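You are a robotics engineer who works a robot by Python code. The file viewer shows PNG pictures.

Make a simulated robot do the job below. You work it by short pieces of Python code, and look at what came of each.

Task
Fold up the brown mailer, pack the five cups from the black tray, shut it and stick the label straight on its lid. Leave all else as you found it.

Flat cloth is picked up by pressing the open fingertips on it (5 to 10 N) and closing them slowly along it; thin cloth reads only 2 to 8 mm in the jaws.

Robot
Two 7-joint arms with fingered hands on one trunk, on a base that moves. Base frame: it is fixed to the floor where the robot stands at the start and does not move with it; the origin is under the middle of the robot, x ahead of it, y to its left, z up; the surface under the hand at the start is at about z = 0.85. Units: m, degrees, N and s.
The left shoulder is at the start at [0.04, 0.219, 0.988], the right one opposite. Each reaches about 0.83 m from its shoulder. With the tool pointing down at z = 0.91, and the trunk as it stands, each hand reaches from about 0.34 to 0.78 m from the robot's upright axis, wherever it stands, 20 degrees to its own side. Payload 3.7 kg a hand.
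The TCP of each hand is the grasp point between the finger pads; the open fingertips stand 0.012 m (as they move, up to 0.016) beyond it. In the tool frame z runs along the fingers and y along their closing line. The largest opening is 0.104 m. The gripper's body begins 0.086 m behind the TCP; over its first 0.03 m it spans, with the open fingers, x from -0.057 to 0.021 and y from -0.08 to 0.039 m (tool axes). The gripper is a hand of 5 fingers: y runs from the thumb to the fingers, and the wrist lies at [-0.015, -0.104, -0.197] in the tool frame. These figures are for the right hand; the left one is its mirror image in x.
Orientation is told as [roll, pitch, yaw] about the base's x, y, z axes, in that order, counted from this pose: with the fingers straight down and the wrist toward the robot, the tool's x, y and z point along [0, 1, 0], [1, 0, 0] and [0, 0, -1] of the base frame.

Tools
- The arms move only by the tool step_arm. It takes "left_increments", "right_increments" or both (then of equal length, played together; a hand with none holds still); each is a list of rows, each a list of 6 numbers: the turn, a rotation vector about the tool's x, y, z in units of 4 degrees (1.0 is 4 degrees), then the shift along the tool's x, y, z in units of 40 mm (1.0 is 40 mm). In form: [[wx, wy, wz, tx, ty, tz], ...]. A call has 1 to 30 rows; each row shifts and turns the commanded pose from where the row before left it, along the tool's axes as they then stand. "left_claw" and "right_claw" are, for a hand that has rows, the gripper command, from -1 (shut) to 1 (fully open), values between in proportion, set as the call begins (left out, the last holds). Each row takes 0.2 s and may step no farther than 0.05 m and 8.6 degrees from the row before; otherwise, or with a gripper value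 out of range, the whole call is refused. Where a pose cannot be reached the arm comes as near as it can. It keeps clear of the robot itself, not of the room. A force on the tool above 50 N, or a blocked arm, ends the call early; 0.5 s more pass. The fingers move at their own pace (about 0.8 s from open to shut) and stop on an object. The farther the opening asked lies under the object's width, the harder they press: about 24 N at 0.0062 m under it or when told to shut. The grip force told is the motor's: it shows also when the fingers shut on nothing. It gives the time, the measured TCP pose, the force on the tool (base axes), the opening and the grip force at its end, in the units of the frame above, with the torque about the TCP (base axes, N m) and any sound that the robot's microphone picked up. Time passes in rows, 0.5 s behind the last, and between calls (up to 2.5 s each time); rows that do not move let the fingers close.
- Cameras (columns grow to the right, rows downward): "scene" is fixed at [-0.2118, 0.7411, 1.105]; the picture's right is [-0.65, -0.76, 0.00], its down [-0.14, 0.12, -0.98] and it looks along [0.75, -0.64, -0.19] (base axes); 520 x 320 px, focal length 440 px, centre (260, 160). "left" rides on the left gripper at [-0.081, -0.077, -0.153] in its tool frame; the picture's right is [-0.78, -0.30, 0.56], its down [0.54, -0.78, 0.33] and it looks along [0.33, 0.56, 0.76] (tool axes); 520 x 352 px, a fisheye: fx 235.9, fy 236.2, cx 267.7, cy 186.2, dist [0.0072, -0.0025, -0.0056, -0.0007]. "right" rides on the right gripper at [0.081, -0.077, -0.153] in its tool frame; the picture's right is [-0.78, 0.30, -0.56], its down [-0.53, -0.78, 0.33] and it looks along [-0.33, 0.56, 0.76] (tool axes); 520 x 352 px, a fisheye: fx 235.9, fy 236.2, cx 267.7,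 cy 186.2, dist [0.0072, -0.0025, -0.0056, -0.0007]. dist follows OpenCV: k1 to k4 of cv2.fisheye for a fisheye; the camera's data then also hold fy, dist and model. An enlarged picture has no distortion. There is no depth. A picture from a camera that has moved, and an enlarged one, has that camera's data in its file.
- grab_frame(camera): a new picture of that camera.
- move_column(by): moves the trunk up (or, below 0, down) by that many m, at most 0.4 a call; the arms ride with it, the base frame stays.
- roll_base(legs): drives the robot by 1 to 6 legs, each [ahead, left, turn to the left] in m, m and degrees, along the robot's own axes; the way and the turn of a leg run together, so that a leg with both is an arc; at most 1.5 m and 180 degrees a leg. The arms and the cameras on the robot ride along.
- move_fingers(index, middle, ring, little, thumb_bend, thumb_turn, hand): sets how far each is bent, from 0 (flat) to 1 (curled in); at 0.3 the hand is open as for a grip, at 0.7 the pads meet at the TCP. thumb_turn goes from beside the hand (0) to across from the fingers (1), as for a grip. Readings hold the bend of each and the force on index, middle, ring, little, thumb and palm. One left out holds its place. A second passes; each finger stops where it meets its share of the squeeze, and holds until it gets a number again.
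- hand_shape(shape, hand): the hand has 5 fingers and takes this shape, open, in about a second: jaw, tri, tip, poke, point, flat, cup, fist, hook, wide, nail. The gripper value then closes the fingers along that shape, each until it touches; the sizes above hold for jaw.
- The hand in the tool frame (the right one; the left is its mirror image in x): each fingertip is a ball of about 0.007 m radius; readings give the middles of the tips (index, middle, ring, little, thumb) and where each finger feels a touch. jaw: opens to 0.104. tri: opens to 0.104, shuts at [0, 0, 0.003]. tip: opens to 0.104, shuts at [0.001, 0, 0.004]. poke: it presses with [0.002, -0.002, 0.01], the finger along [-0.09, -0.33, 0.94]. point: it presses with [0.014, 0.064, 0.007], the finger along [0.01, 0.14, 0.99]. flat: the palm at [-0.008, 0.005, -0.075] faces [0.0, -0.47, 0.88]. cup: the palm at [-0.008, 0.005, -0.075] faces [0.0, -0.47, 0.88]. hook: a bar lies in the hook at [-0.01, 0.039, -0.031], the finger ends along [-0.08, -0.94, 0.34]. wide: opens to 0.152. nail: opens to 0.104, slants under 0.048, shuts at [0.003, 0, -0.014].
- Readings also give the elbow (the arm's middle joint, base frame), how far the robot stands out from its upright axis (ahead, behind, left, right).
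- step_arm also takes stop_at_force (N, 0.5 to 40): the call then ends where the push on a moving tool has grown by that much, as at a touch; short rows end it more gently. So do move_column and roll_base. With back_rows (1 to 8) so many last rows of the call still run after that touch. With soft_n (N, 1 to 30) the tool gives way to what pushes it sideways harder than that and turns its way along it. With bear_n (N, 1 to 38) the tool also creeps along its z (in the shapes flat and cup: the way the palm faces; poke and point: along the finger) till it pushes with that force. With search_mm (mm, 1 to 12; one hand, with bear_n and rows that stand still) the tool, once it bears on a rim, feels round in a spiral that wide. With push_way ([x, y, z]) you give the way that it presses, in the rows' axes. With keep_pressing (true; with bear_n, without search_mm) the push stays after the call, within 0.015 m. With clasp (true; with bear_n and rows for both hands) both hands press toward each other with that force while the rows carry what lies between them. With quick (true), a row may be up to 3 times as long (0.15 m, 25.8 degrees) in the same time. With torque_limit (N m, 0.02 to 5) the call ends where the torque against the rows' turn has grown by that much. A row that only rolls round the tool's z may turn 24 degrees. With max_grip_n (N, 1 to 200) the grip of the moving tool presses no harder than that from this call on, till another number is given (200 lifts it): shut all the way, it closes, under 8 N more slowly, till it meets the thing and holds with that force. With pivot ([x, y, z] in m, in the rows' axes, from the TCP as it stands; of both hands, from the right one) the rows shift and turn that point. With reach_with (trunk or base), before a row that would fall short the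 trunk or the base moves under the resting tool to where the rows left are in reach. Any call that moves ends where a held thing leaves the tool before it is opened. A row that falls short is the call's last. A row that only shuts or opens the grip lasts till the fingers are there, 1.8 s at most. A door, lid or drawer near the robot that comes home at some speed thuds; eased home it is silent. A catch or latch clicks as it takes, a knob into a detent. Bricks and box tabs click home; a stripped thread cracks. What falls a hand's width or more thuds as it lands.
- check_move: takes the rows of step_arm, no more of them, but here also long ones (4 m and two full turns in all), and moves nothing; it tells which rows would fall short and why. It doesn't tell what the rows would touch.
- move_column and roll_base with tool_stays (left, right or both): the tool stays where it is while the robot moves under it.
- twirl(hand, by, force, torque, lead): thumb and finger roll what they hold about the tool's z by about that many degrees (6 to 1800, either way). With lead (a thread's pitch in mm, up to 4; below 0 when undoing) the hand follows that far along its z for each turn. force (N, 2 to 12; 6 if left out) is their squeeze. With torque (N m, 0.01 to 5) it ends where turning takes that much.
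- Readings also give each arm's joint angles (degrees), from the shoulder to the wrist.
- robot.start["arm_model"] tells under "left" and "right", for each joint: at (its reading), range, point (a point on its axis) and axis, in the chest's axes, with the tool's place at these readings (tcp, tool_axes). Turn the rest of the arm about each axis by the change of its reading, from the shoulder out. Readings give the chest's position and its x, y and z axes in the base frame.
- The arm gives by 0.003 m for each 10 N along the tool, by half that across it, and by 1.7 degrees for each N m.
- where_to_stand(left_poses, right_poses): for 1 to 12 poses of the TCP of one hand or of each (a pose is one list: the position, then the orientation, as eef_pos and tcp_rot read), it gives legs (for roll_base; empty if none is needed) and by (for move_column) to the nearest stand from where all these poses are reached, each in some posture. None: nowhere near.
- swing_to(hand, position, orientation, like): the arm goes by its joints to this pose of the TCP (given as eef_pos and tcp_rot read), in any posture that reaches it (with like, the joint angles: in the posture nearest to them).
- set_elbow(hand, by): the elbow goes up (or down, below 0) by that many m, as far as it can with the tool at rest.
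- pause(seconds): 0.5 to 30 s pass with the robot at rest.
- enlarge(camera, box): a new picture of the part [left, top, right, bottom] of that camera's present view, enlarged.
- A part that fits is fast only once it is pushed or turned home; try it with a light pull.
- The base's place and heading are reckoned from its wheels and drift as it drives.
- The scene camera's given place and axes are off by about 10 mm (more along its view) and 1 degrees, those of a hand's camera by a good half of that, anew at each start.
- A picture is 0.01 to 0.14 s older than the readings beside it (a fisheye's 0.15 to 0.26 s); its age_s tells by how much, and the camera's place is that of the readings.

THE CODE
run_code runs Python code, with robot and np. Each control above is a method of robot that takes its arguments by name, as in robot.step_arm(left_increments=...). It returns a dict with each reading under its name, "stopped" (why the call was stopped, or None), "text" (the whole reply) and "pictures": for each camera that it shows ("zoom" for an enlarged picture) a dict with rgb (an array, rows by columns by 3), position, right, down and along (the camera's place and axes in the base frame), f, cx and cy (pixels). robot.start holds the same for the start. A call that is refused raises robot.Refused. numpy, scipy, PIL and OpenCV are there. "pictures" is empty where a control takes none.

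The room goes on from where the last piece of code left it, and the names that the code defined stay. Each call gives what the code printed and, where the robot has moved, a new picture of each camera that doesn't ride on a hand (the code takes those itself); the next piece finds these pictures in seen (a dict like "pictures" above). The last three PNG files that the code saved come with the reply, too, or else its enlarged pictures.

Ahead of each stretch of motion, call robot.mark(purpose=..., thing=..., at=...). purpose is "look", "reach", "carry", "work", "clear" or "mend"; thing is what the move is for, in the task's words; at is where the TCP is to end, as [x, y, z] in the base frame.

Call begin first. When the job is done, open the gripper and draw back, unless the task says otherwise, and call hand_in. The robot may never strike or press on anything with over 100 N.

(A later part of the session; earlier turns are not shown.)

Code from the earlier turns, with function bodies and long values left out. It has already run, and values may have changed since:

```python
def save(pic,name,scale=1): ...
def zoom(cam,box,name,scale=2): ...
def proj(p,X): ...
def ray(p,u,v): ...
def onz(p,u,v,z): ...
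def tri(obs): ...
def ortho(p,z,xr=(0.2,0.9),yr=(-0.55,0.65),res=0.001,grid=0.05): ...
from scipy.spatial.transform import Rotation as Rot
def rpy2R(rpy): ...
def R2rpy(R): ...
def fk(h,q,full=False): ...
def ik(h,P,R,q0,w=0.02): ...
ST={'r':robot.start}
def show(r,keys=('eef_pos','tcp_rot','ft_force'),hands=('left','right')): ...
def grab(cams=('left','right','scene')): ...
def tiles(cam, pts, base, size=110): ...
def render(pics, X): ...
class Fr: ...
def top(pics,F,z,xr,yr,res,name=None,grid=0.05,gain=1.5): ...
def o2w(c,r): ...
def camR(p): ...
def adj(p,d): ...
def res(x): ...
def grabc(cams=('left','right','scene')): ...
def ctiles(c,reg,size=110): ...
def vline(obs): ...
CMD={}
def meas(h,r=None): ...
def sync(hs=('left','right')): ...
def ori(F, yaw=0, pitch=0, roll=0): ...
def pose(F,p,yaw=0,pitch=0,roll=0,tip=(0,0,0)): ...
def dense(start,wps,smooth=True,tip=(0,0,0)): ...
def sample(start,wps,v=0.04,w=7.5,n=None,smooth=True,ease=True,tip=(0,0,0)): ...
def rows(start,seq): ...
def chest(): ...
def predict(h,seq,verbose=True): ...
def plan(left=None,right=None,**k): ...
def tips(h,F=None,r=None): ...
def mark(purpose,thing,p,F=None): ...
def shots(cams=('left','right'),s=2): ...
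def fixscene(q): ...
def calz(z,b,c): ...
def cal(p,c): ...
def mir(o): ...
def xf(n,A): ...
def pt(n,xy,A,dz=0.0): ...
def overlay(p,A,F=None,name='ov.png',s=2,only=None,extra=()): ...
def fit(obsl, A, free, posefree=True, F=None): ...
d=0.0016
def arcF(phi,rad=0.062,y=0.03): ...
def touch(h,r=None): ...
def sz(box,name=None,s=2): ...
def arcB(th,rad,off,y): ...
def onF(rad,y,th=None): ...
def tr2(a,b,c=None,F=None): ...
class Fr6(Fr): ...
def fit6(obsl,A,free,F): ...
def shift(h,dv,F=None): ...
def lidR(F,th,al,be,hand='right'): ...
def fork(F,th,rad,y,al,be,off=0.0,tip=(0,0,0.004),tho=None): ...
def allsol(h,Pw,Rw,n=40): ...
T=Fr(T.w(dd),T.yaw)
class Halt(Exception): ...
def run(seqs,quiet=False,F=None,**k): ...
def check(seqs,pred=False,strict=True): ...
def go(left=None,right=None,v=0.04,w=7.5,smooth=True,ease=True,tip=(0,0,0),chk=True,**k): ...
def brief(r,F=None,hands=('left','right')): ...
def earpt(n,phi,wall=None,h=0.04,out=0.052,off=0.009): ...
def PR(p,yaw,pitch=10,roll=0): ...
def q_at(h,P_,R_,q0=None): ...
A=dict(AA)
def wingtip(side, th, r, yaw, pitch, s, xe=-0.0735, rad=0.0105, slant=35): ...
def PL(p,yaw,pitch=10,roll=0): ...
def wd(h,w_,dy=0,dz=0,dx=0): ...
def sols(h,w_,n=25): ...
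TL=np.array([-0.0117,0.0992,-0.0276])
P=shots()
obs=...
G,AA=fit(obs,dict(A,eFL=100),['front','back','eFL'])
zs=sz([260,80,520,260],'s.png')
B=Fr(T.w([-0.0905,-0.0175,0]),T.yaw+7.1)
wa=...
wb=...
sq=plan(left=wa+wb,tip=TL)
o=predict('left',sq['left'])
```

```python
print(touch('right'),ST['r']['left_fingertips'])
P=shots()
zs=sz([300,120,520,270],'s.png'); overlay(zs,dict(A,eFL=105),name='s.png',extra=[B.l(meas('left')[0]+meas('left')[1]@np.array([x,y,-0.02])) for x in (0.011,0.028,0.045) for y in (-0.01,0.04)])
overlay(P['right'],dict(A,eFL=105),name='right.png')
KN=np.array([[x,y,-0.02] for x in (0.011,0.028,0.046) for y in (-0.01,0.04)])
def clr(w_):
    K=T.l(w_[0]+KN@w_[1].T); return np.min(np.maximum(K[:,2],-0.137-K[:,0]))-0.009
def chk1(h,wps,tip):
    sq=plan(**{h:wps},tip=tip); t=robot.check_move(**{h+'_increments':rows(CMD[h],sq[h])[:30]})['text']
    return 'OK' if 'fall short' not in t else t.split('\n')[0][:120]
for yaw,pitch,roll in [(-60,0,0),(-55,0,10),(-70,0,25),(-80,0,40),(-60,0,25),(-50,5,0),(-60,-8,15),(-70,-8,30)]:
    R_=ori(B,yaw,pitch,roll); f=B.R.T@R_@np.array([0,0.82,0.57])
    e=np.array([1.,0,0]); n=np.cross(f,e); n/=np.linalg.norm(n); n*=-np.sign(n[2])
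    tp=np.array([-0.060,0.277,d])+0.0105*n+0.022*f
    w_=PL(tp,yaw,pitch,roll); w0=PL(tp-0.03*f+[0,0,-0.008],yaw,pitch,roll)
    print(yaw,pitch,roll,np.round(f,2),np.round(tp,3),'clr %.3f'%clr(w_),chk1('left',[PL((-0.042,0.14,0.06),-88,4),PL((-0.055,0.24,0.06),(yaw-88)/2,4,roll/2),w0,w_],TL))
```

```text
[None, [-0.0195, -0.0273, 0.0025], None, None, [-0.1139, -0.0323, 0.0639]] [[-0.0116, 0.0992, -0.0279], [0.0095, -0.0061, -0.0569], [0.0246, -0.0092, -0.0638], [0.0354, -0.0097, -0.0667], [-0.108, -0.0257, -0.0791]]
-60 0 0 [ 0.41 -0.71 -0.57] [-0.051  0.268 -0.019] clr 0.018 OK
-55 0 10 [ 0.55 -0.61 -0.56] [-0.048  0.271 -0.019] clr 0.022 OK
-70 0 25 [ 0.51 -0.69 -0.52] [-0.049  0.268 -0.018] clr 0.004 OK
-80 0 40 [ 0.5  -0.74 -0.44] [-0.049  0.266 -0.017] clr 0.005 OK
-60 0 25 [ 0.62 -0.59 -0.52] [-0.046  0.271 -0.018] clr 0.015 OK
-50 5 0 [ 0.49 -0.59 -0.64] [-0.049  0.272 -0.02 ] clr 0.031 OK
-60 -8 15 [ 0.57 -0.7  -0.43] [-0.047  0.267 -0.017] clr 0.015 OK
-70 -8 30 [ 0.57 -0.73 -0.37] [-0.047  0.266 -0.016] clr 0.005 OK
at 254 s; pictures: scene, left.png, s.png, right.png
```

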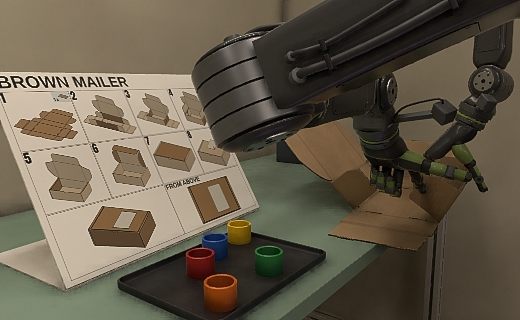

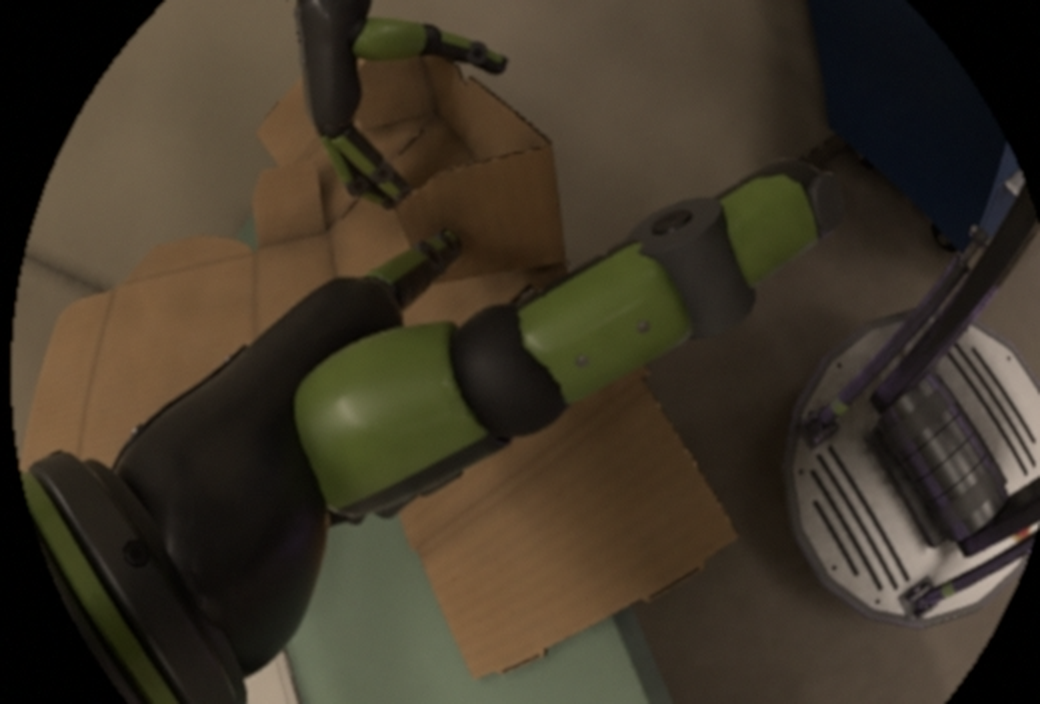

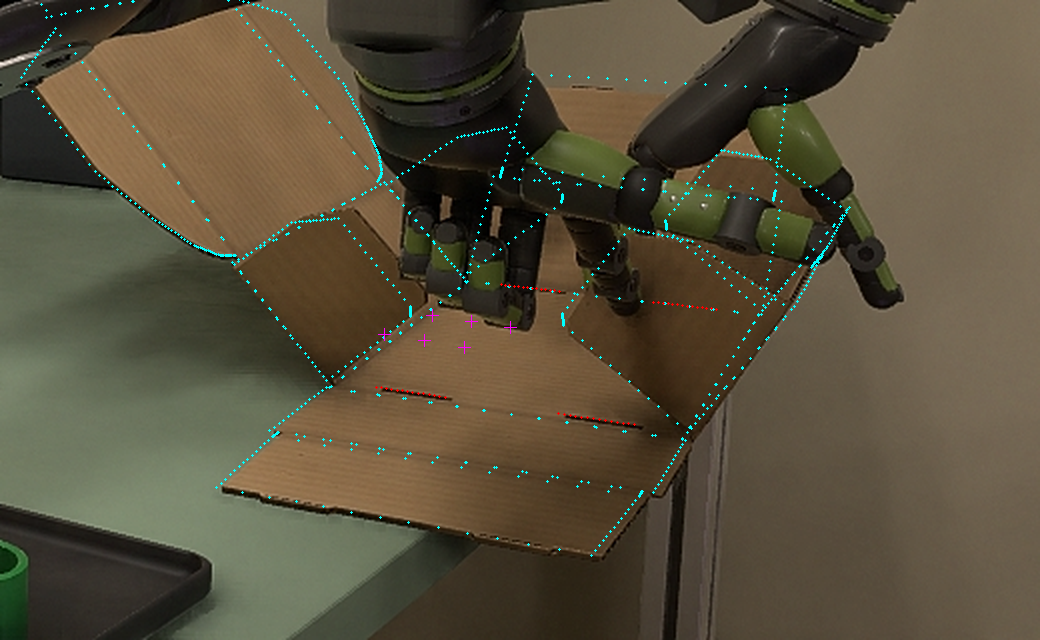

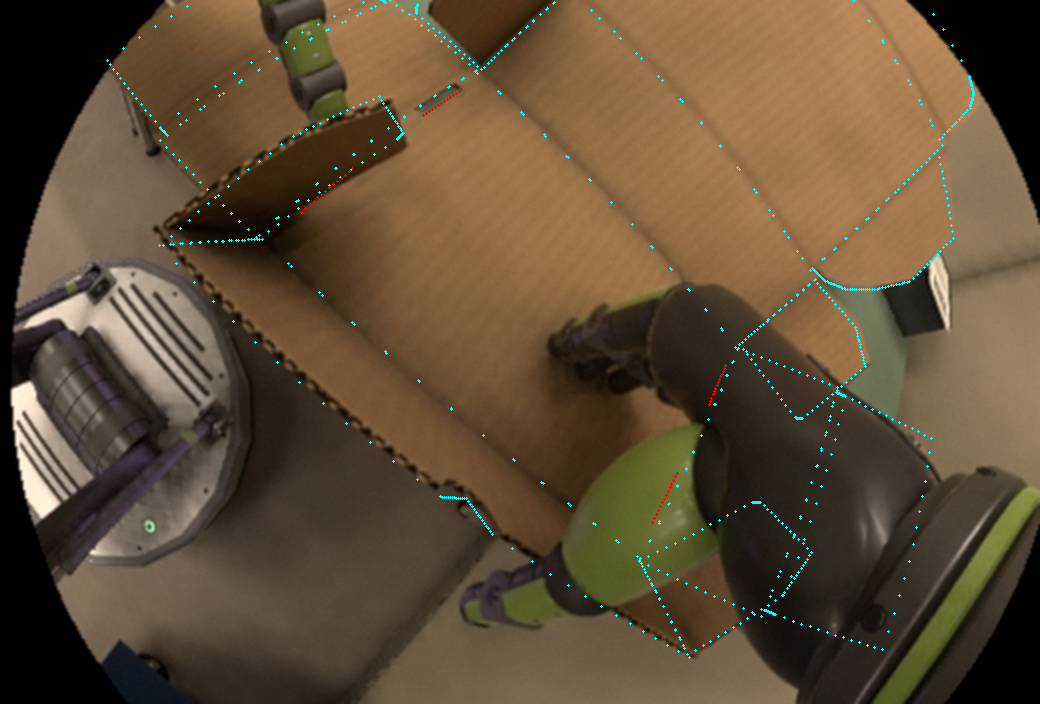

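```python
def wtip(side,th,x,r=0.135,sl=38):
    t=np.radians(th); g=np.radians(max(0,sl-th))
    off=max(0.0095,0.0105/np.cos(g)+(0.156-r)*np.tan(g)) if th<sl else 0.0095
    return np.array([x,side*0.1212,d])+r*np.array([0,side*np.cos(t),np.sin(t)])+off*np.array([0,side*np.sin(t),-np.cos(t)])
wa=[PL((-0.038,0.15,0.06),-92,4),PL((-0.045,0.24,0.055),-78,3,5),PL((-0.056,0.305,0.022),-70,0,10),PL((-0.053,0.298,-0.012),-70,0,10),PL(wtip(1,-2,-0.039),-70,0,10)]
wb=[PL(wtip(1,th,x),yw,0,ro) for th,x,yw,ro in [(3,-0.039,-70,10),(12,-0.039,-70,10),(25,-0.036,-70,10),(40,-0.03,-72,8),(55,-0.024,-75,6),(70,-0.018,-78,4),(85,-0.014,-80,2),(97,-0.012,-82,0),(108,-0.01,-84,0)]]
for w_ in wa+wb: print(np.round(B.l(w_[0]+w_[1]@TL),3),round(clr(w_),3))
sq=plan(left=wa+wb,tip=TL); o=predict('left',sq['left']); check(sq)
mark('reach','brown mailer: left side wall',wtip(1,-2,-0.039))
r=go(left=wa,tip=TL,v=0.025,F=B)
print(tips('left')[0],touch('left'))
P=shots()
overlay(P['left'],A,name='left.png'); zs=sz([300,150,520,300],'s.png'); overlay(zs,A,name='s.png')
```

```text
[-0.038  0.15   0.06 ] 0.048
[-0.045  0.24   0.055] 0.044
[-0.056  0.305  0.022] 0.016
[-0.053  0.298 -0.012] 0.009
[-0.039  0.255 -0.034] -0.01
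[-0.039  0.257 -0.019] -0.01
[-0.039  0.258  0.008] 0.002
[-0.036  0.25   0.044] 0.032
[-0.03   0.231  0.081] 0.068
[-0.024  0.206  0.107] 0.093
[-0.018  0.176  0.125] 0.11
[-0.014  0.142  0.135] 0.119
[-0.012  0.114  0.137] 0.12
[-0.01   0.089  0.133] 0.116
left n 16 max err 0.0000 0.0 q end [ 64.   9. -79. 109.  58. -68.  16.] elbow [-0.1414  0.5601  0.2403] wrist [-0.1315  0.2735  0.3025] min y elbow/wrist 0.560 0.273
every row is in reach
t 258.1 stopped: None
  left tcp [-0.0589  0.3518 -0.0604] ypr [-70.   -0.1  10.3] F [ 0.3 -0.1  1. ] ff [0.0, 0.0, 0.0, 0.0, 0.0, 0.0] open 0.1495 err [-1.3 -2.  -0.8] elbow [-0.27   0.7    0.172]
  right tcp [-0.077  -0.0273  0.028 ] ypr [ 7.9 13.  -0.5] F [-4.9 -1.8 21.2] ff [0.1, 20.3, 0.0, 0.0, 0.0, 0.1] open 0.099 err [0.3 0.2 7.5] elbow [-0.209 -0.129  0.533]
[-0.0408  0.2543 -0.0367] None
at 258 s; pictures: scene, right.png, left.png, s.png
```

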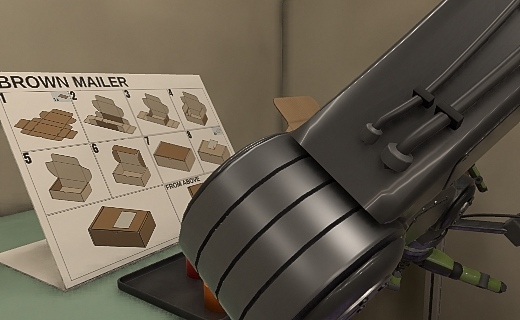

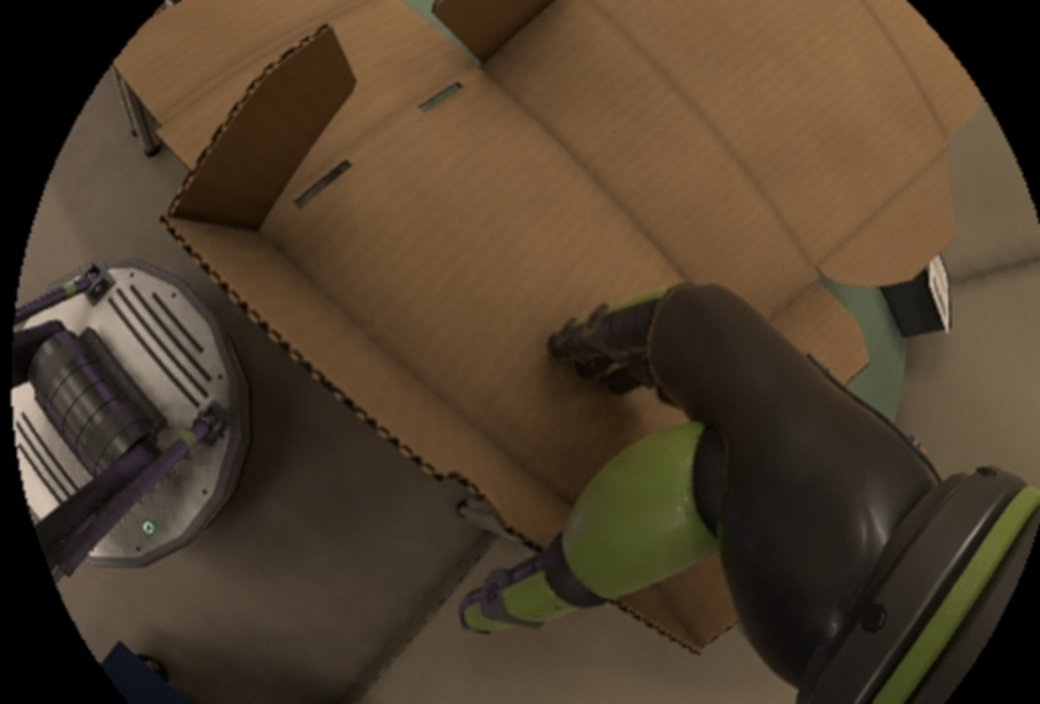

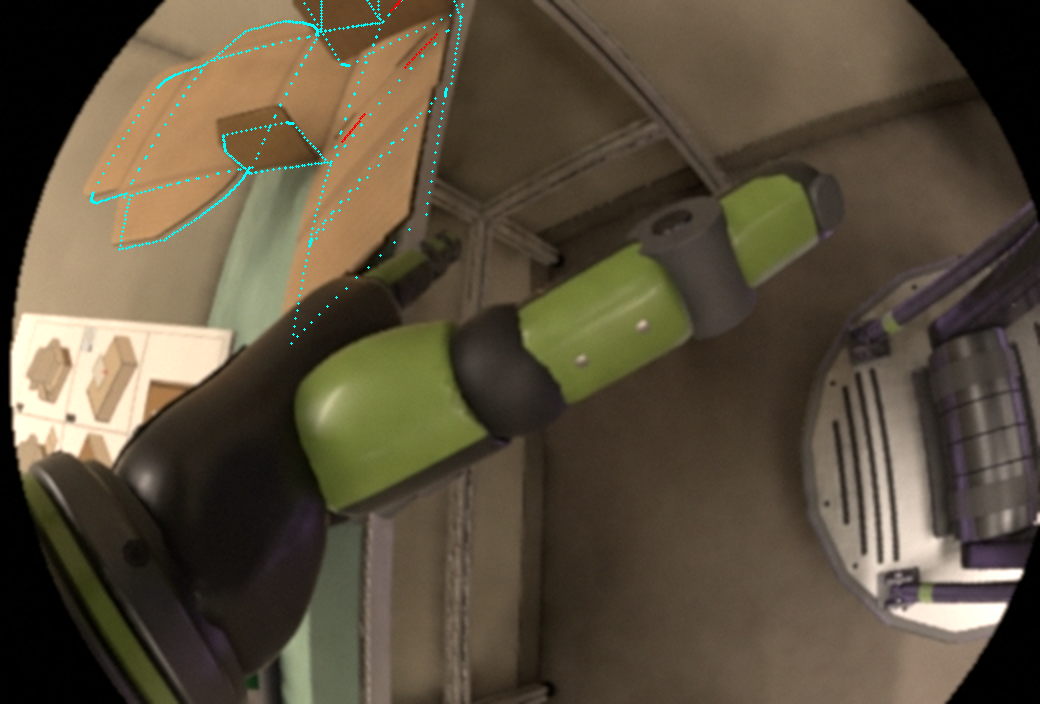

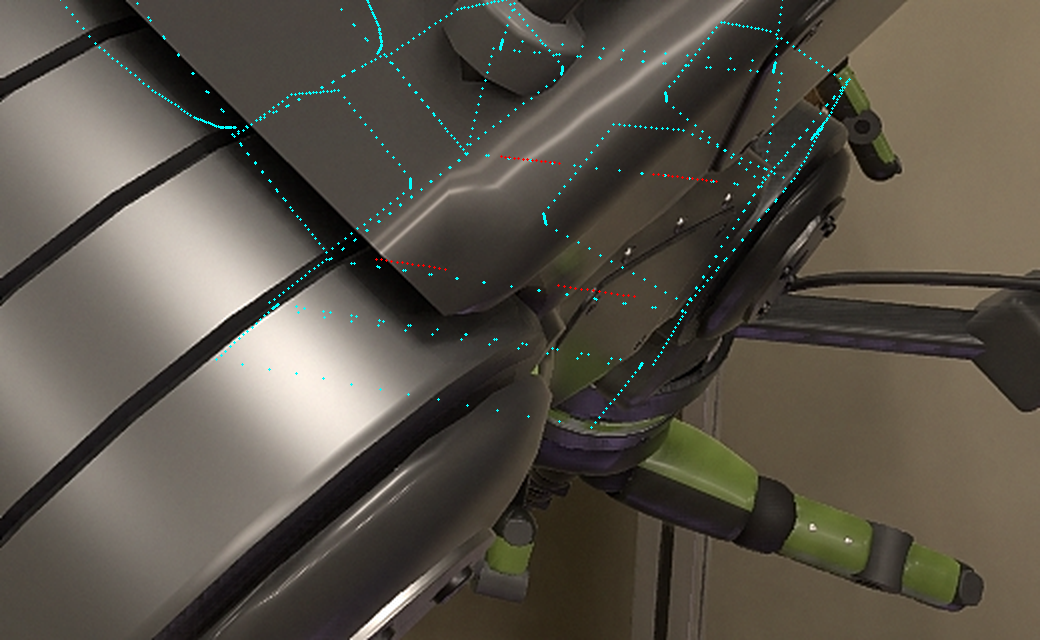

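```python
wb=[PL(wtip(1,th,x),yw,0,ro) for th,x,yw,ro in [(3,-0.043,-70,10),(12,-0.043,-70,10),(25,-0.038,-70,10),(40,-0.03,-72,8),(55,-0.024,-75,6),(70,-0.018,-78,4),(85,-0.014,-80,2),(97,-0.012,-82,0),(108,-0.01,-84,0)]]
mark('work','brown mailer: left side wall',wtip(1,108,-0.01))
r=go(left=wb[:4],tip=TL,v=0.012,F=B)
print(tips('left')[0],touch('left'))
if r['left_finger forces'][0]>0.3:
    r=go(left=wb[4:],tip=TL,v=0.015,F=B)
    print(tips('left')[0],touch('left'))
P=shots()
AA=dict(A,outL=100,eFL=105,eBL=105)
overlay(P['left'],AA,name='left.png'); overlay(P['right'],AA,name='right.png')
```

```text
t 261.0 stopped: None
  left tcp [-0.0461  0.3282  0.0538] ypr [-71.9  -0.1   8.1] F [ 0.   0.7 -1.1] ff [1.0, 0.0, 0.0, 0.0, 0.1, 0.0] open 0.1479 err [-0.1 -1.7 -1.6] elbow [-0.213  0.681  0.209]
  right tcp [-0.0761 -0.0275  0.0283] ypr [ 7.9 12.8 -0.3] F [-3.7 -1.4 20.3] ff [0.0, 21.1, 0.1, 0.0, 0.2, 0.1] open 0.099 err [ 1.2 -0.1  7.8] elbow [-0.213 -0.13   0.534]
[-0.0309  0.237   0.0706] [[-0.037, 0.2425, 0.0925], None, None, None, None]
t 263.9 stopped: None
  left tcp [-0.0091  0.1882  0.1054] ypr [-84.1  -0.2  -0.1] F [0.6 1.4 0.7] ff [1.6, 0.1, 0.0, 0.0, 0.0, 0.0] open 0.1514 err [-0.3 -0.2  0.1] elbow [-0.137  0.559  0.248]
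  right tcp [-0.0762 -0.0275  0.0282] ypr [ 8.1 12.8 -0.3] F [-4.  -0.4 20.1] ff [0.1, 20.9, 0.0, 0.0, 0.0, 0.1] open 0.099 err [ 1.1 -0.1  7.7] elbow [-0.214 -0.131  0.532]
[-0.0096  0.0856  0.1372] [[-0.0133, 0.078, 0.1384], None, None, None, None]
at 264 s; pictures: scene, left.png, right.png
```

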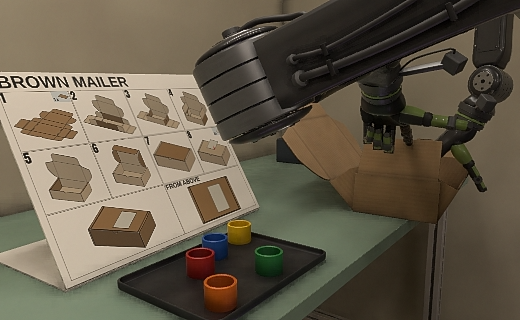

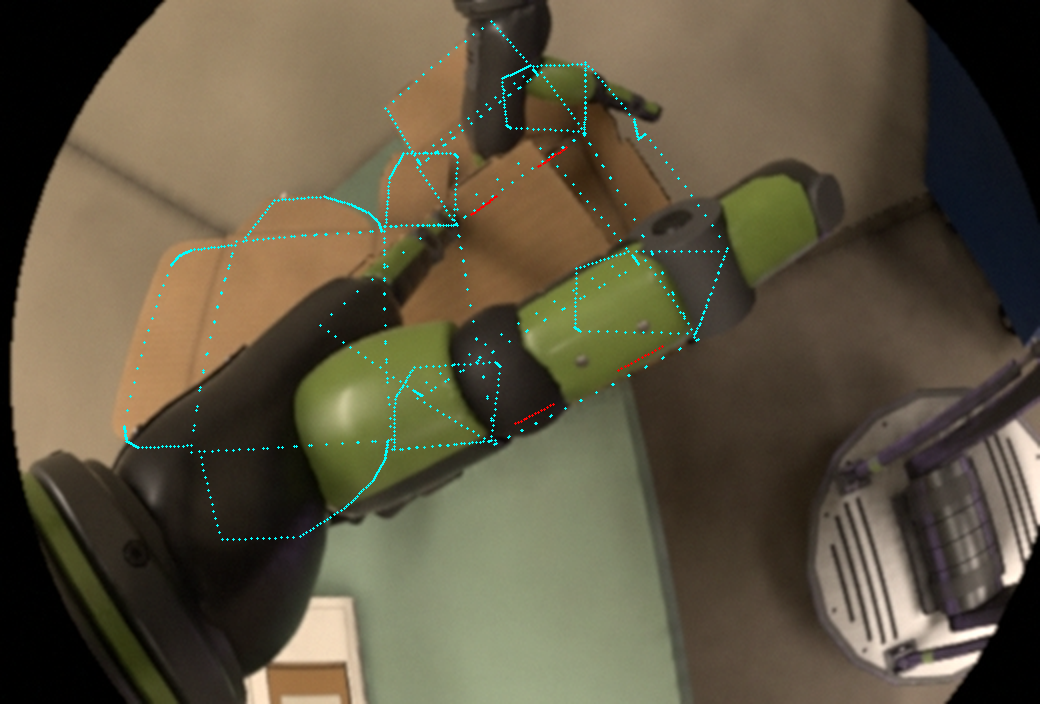

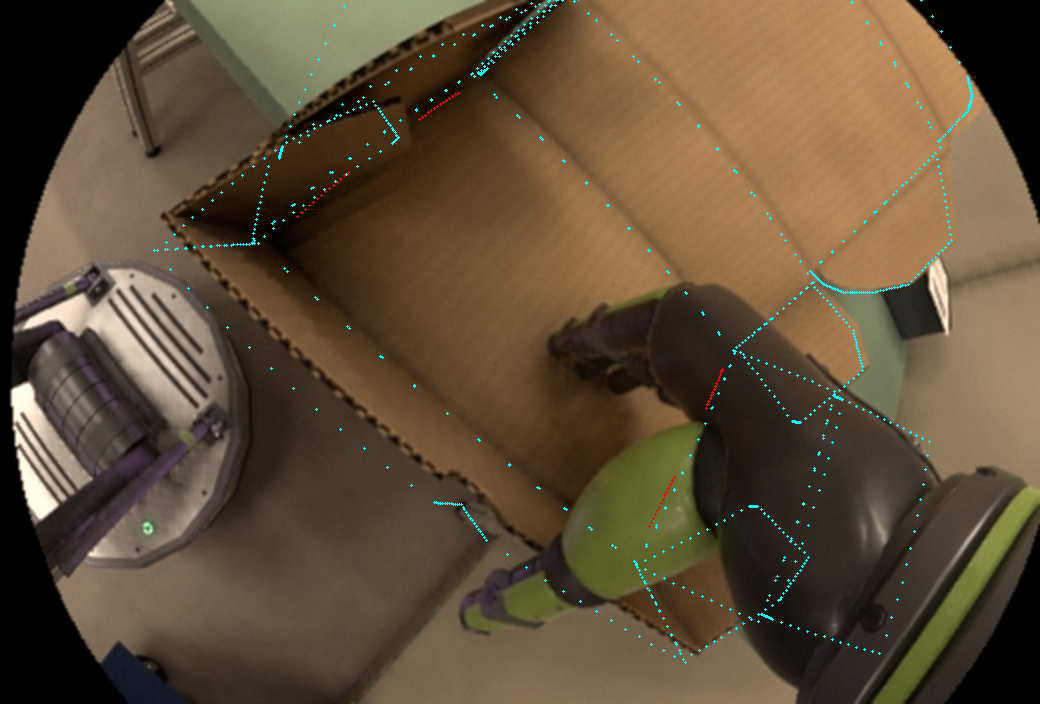

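```python
mark('clear','brown mailer: left side wall',(0.01,0.215,0.165))
wl=[PL(wtip(1,90,-0.012),-85,0),PL(wtip(1,70,-0.012),-86,0),PL(wtip(1,52,-0.012,r=0.142),-88,-2),PL((-0.008,0.238,0.128),-90,-4),PL((0.01,0.215,0.168),-90,-6,-10)]
r=go(left=wl,tip=TL,v=0.025,F=B,quiet=True)
r=robot.move_fingers(hand='left',index=0,middle=0,ring=0,little=0); ST['r']=r
r=robot.move_fingers(hand='right',thumb_bend=0.55); ST['r']=r; brief(r,B)
print(r['left_bend'],r['left_fingertips'],r['right_bend'],np.round(tips('right'),3),touch('right'))
P=shots()
A.update(outL=45,outR=45,front=78,eFL=75,eFR=75,eBL=70)
overlay(P['left'],A,name='left.png'); overlay(P['right'],A,name='right.png')
```

```text
t 268.9 stopped: None
  left tcp [0.0178 0.31   0.1274] ypr [-90.   -6.2  -9.7] F [ 0.3 -0.1 -0.5] ff [0.0, 0.1, 0.0, 0.0, 0.0, 0.0] open 0.1489 err [ 1.  -0.6 -1.2] elbow [-0.186  0.69   0.265]
  right tcp [-0.0763 -0.0274  0.028 ] ypr [ 8.  12.9 -0.3] F [-5.3 -0.7 21.1] ff [0.0, 20.8, 0.0, 0.1, 0.1, 0.1] open 0.0728 err [1.  0.  7.5] elbow [-0.209 -0.13   0.532]
[0.0, 0.47, 0.53, 0.57, 0.34, 0.02] [[-0.0119, 0.0967, -0.0254], [0.0097, 0.041, -0.007], [0.0279, 0.0337, -0.0111], [0.0428, 0.0296, -0.0221], [-0.108, -0.0257, -0.0791]] [0.3, 0.3, 0.3, 0.31, 0.52, 0.97] [[-0.02  -0.014  0.012]
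 [-0.018 -0.031  0.012]
 [-0.015 -0.047  0.015]
 [-0.011 -0.062  0.034]
 [-0.105 -0.026  0.031]] [None, [-0.0181, -0.028, 0.0033], None, None, None]
at 269 s; pictures: scene, left.png, right.png
```

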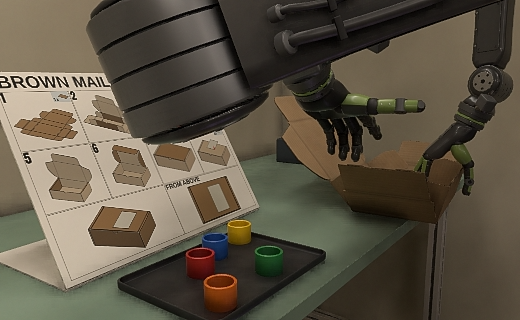

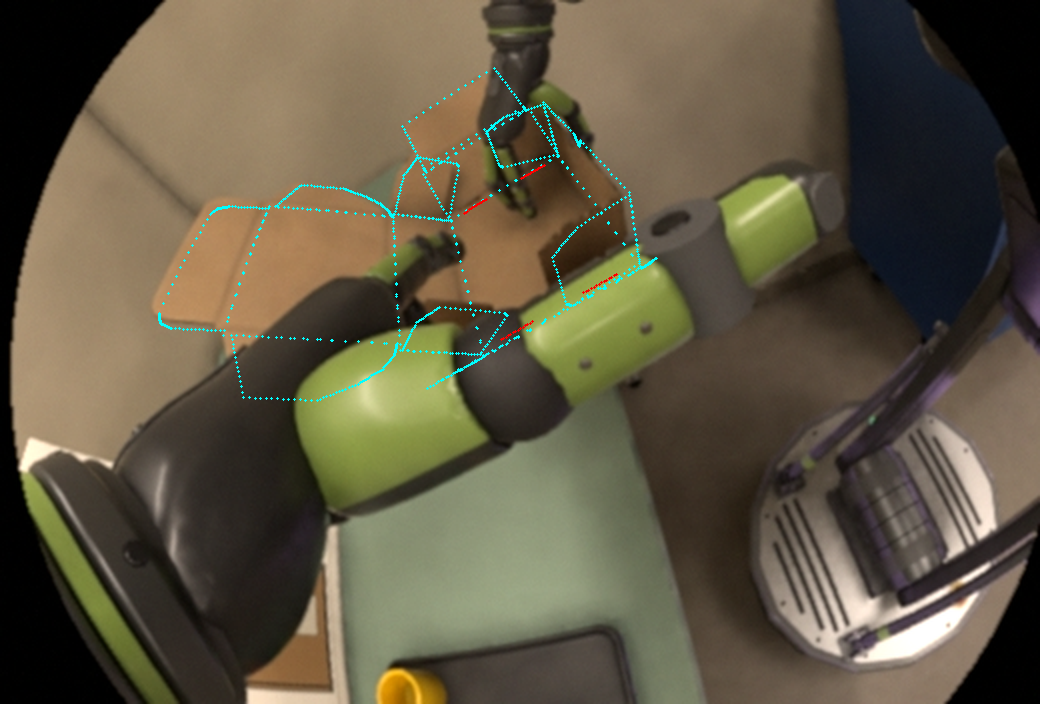

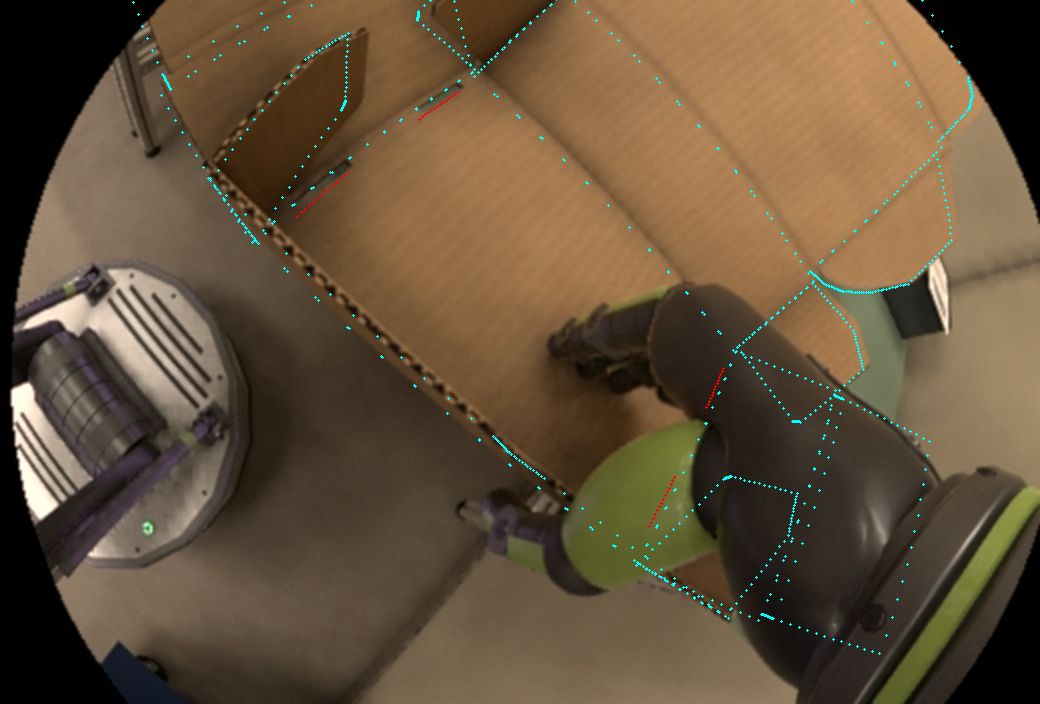

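```python
mark('work','brown mailer: front wall',(-0.076,-0.027,0.028))
r=robot.move_fingers(hand='right',thumb_bend=0.66); ST['r']=r; brief(r,B)
print(r['left_bend'],r['left_fingertips'],r['right_bend'],np.round(tips('right'),3),touch('right'))
P=shots()
zs=sz([270,80,490,240],'s.png')
```

```text
t 270.2 stopped: None
  left tcp [0.0177 0.3101 0.1275] ypr [-90.   -6.2  -9.7] F [ 1.  -0.3  0.2] ff [0.0, 0.0, 0.0, 0.0, 0.0, 0.1] open 0.1491 err [ 0.9 -0.5 -1.1] elbow [-0.186  0.69   0.265]
  right tcp [-0.0765 -0.0273  0.028 ] ypr [ 8.  12.9 -0.3] F [-5.5 -1.4 20.9] ff [0.0, 20.6, 0.0, 0.0, 0.8, 0.1] open 0.0578 err [0.8 0.1 7.5] elbow [-0.209 -0.13   0.532]
[0.0, 0.2, 0.23, 0.18, 0.34, 0.03] [[-0.0119, 0.0967, -0.0254], [0.0107, 0.0753, -0.0071], [0.0296, 0.0709, -0.0116], [0.0499, 0.0645, -0.0291], [-0.108, -0.0257, -0.0791]] [0.3, 0.3, 0.3, 0.31, 0.66, 1.0] [[-0.021 -0.014  0.012]
 [-0.018 -0.031  0.012]
 [-0.015 -0.047  0.015]
 [-0.011 -0.062  0.034]
 [-0.091 -0.027  0.028]] [None, [-0.0177, -0.028, 0.0035], None, None, [-0.0888, -0.0262, 0.0737]]
at 270 s; pictures: scene, left.png, right.png, s.png
```

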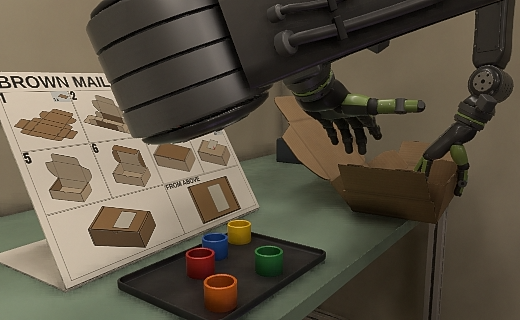

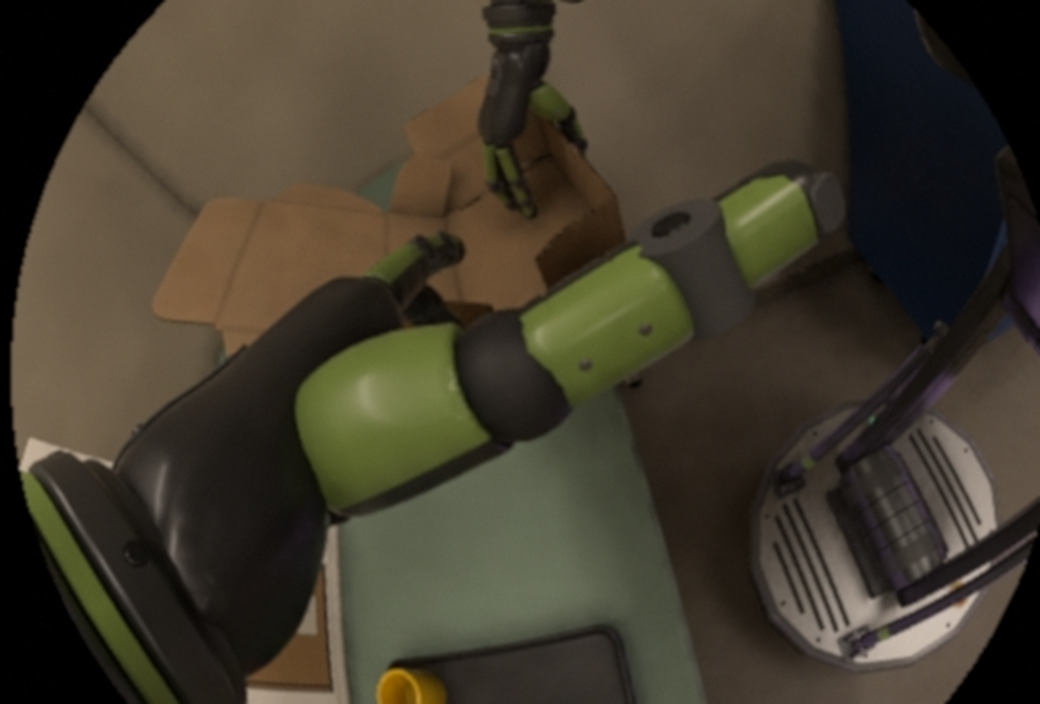

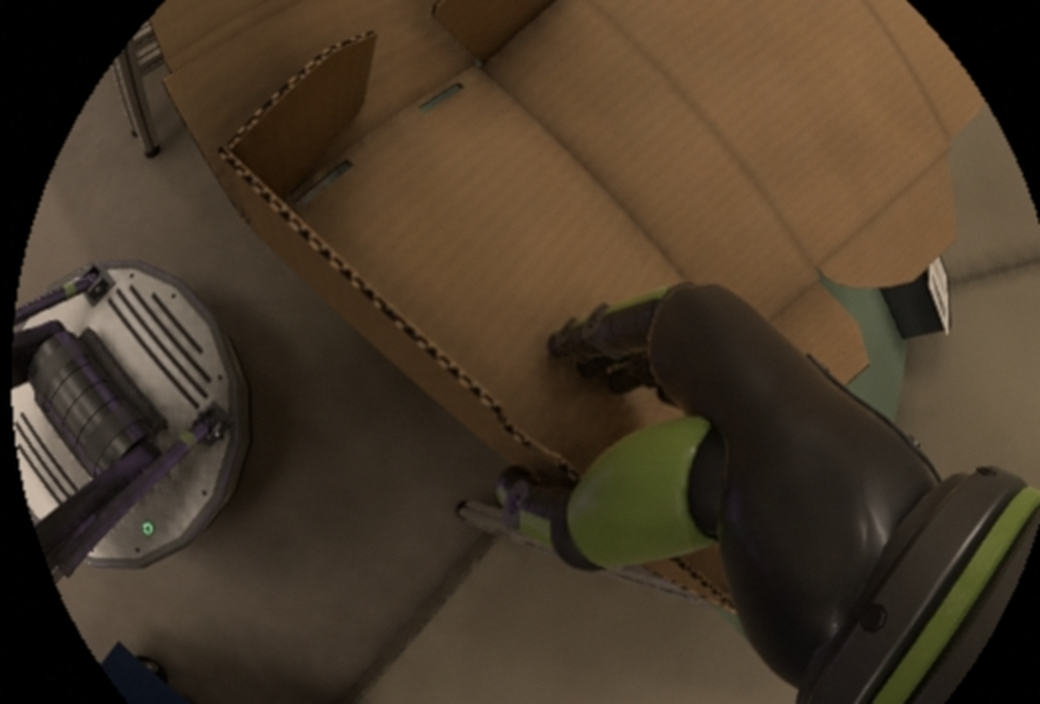

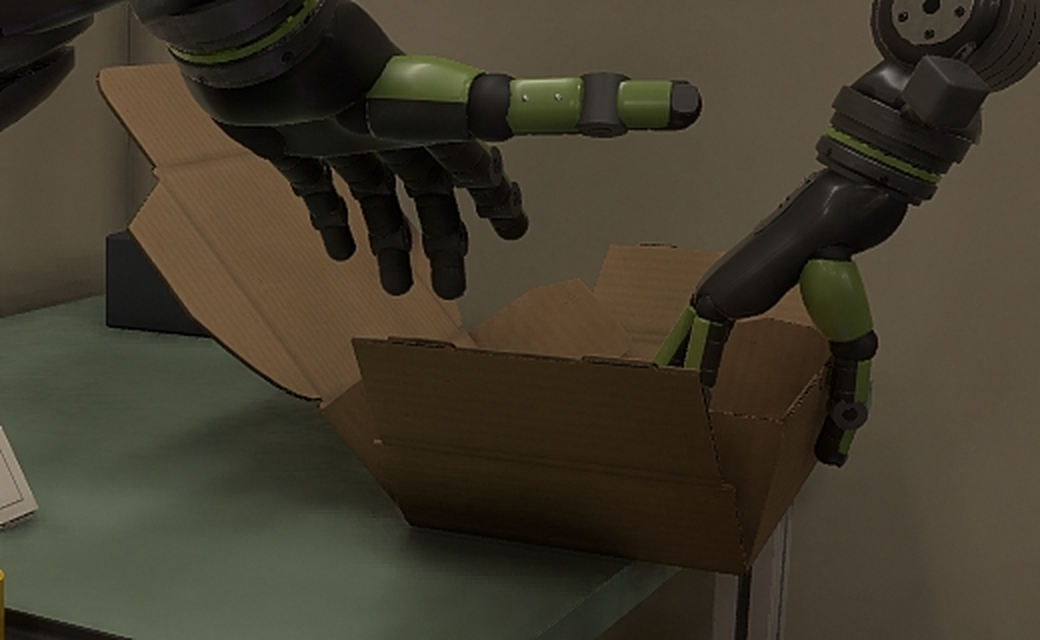

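```python
obs=[(zs,(352,338),'inL',(0.0712,0.274),0),(zs,(702,368),'inL',(-0.0712,0.274),0),(zs,(373,441),'outL',(0.0785,0.1955),0),(zs,(735,486),'outL',(-0.0785,0.1955),0),(zs,(745,571),'base',(-0.0785,0.1212),0),(zs,(410,524),'base',(0.0785,0.1212),0),(zs,(321,404),'back',(0.1505,0.1187),0),
(P['right'],(420,109),'base',(0.025,0.116),d),(P['right'],(462,86),'base',(0.057,0.116),d),(P['right'],(351,162),'base',(-0.025,0.116),d),(P['right'],(222,152),'front',(-0.151,0.1187),0),(P['right'],(372,34),'eFL',(-0.133,0.1915),0),(P['right'],(436,18),'eBL',(0.0805,0.188),0),(P['right'],(820,272),'back',(0.1505,-0.111),d),(zs,(130,229),'dustL',(0.273,0.1755),0),(zs,(608,245),'inR',(0.0712,-0.274),0),(zs,(584,280),'eBR',(0.133,-0.1915),0)]
G,AA=fit(obs,dict(A,front=80,brL=3,brR=3),['front','back','eFL','eBL','outL','brL','lid','outR','eBR'])
overlay(zs,AA,F=G,name='s.png'); overlay(P['right'],AA,F=G,name='right.png')
```

```text
origin in T [-0.0894 -0.0167  0.    ] yaw in T 6.72 {'front': 82.2, 'back': 47.8, 'eFL': 78.9, 'eBL': 76.0, 'outL': 45.6, 'brL': 3.0, 'lid': 0.9, 'outR': 37.6, 'eBR': 70.4} res [1.3 2.9 0.3 2.5 1.4 1.7 0.2 3.2 2.7 2.7 1.9 1.8 5.6 7.2 2.1 0.1 1.8]
at 270 s; pictures: s.png, right.png
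```

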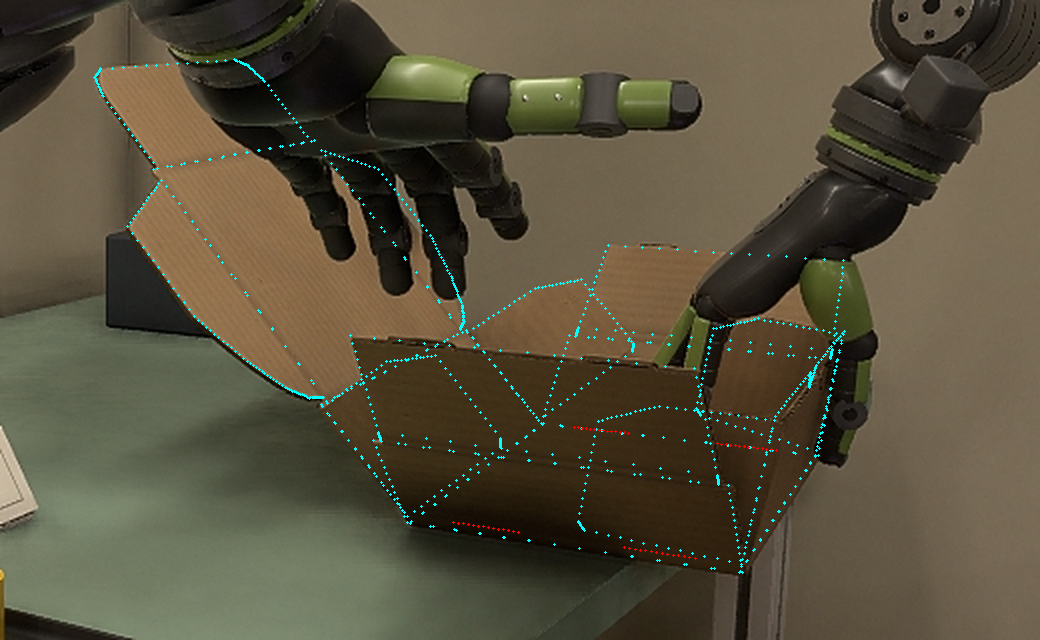

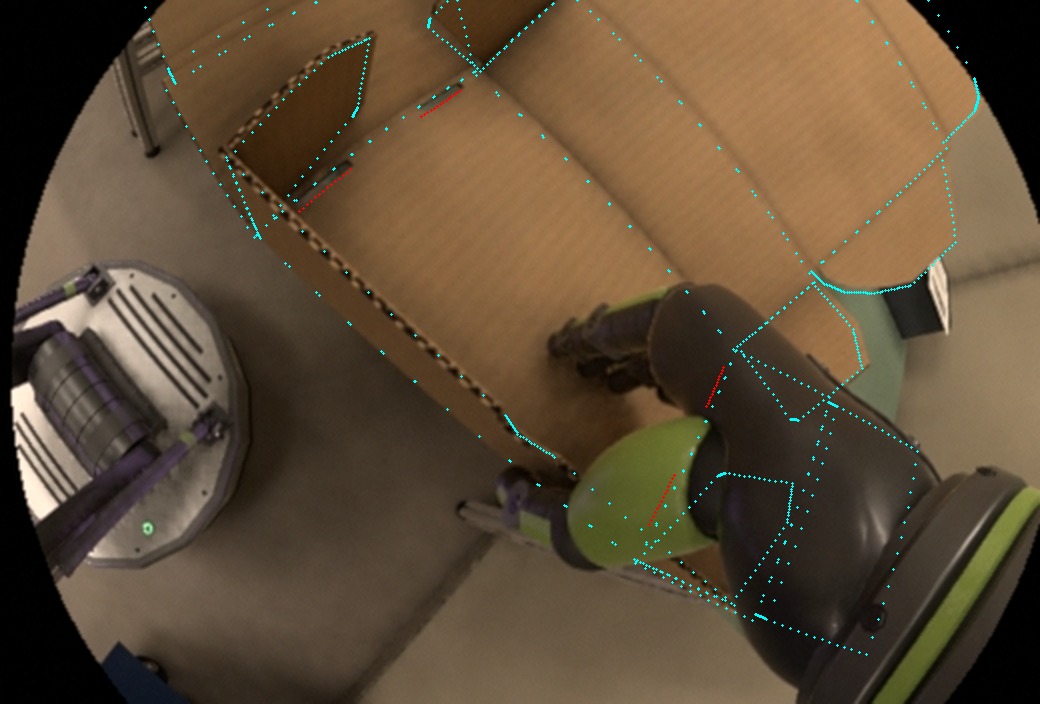

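```python
B=G; A=dict(AA)
TC=np.array([0.0095,0.0656,-0.0383])
def flatL(al,y,dh=0.0,dx=0.0,pitch=-8):
    Ry=Rot.from_rotvec(np.radians(al)*np.array([0,1.,0])).as_matrix()
    p=np.array([0.0772,0,d])+Ry@np.array([-0.0772+dx,y,0.066-d+dh])
    R_=B.R@Ry@B.R.T@ori(B,-90,pitch,0)
    return B.w(p)-R_@TC,R_
c,Rc=chest()
w1=[flatL(28,0.19,0.07),flatL(42,0.14,0.035),flatL(42,0.133,0.014)]
w2=[flatL(al,0.133-0.012*(42-al)/44,-0.002) for al in (42,32,22,12,2,-2)]
sq=plan(left=w1+w2,tip=TC); predict('left',sq['left']); check(sq)
print(B.l(CMD['left'][0]+CMD['left'][1]@TC),[np.round(B.l(w_[0]+w_[1]@TC),3) for w_ in w1+w2])
r=robot.move_fingers(hand='right',thumb_bend=0.73); ST['r']=r; brief(r,B); print(np.round(tips('right')[4],3),touch('right'))
mark('reach','brown mailer: back wall',B.l(w1[-1][0]))
r=go(left=w1,tip=TC,v=0.025,F=B)
print(r['left_bend'],r['left_fingertips']); print(np.round(tips('left'),3))
P=shots(); zs=sz([270,80,490,240],'s.png')
```

```text
left n 13 max err 0.0000 0.0 q end [ 54.  13. -86. 103.  53. -48.   1.] elbow [-0.1752  0.582   0.1915] wrist [-0.1271  0.2925  0.1951] min y elbow/wrist 0.550 0.292
every row is in reach
[0.0299 0.2487 0.1713] [array([0.072, 0.19 , 0.157]), array([0.086, 0.14 , 0.127]), array([0.072, 0.133, 0.112]), array([0.062, 0.133, 0.1  ]), array([0.045, 0.13 , 0.095]), array([0.029, 0.128, 0.088]), array([0.015, 0.125, 0.079]), array([0.002, 0.122, 0.067]), array([-0.002,  0.121,  0.061])]
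t 271.5 stopped: None
  left tcp [0.014  0.3095 0.1275] ypr [-89.7  -6.2  -9.7] F [-0.9 -0.1 -0.2] ff [0.0, 0.0, 0.0, 0.0, 0.0, 0.0] open 0.1491 err [ 0.5 -0.5 -1.1] elbow [-0.186  0.69   0.265]
  right tcp [-0.0779 -0.0275  0.0271] ypr [ 8.3 12.7 -0.4] F [-7.1 -1.  20.5] ff [0.0, 20.9, 0.1, 0.0, 4.3, 0.0] open 0.0446 err [0.4 1.1 6.6] elbow [-0.213 -0.134  0.534]
[-0.08  -0.024  0.026] [None, [-0.0118, -0.0274, 0.0023], None, None, [-0.0734, -0.0241, 0.0266]]
t 273.4 stopped: None
  left tcp [0.0329 0.1918 0.0803] ypr [-84.4  -6.  -42.2] F [-0.   0.6  0. ] ff [0.0, 0.0, 0.0, 0.1, 0.0, 0.0] open 0.1491 err [-0.9 -0.8 -2.6] elbow [-0.148  0.551  0.216]
  right tcp [-0.0778 -0.0276  0.0271] ypr [ 8.4 12.7 -0.3] F [-7.8 -0.8 21.3] ff [0.0, 22.0, 0.0, 0.0, 4.3, 0.1] open 0.0446 err [0.5 1.  6.6] elbow [-0.214 -0.131  0.53 ]
[0.0, 0.0, 0.0, 0.0, 0.34, 0.03] [[-0.0119, 0.0967, -0.0254], [0.0112, 0.1059, -0.0201], [0.033, 0.0983, -0.0238], [0.0532, 0.0758, -0.0365], [-0.108, -0.0257, -0.0791]]
[[0.05  0.1   0.117]
 [0.065 0.09  0.099]
 [0.083 0.098 0.086]
 [0.104 0.122 0.08 ]
 [0.002 0.228 0.208]]
at 273 s; pictures: scene, left.png, right.png, s.png
```

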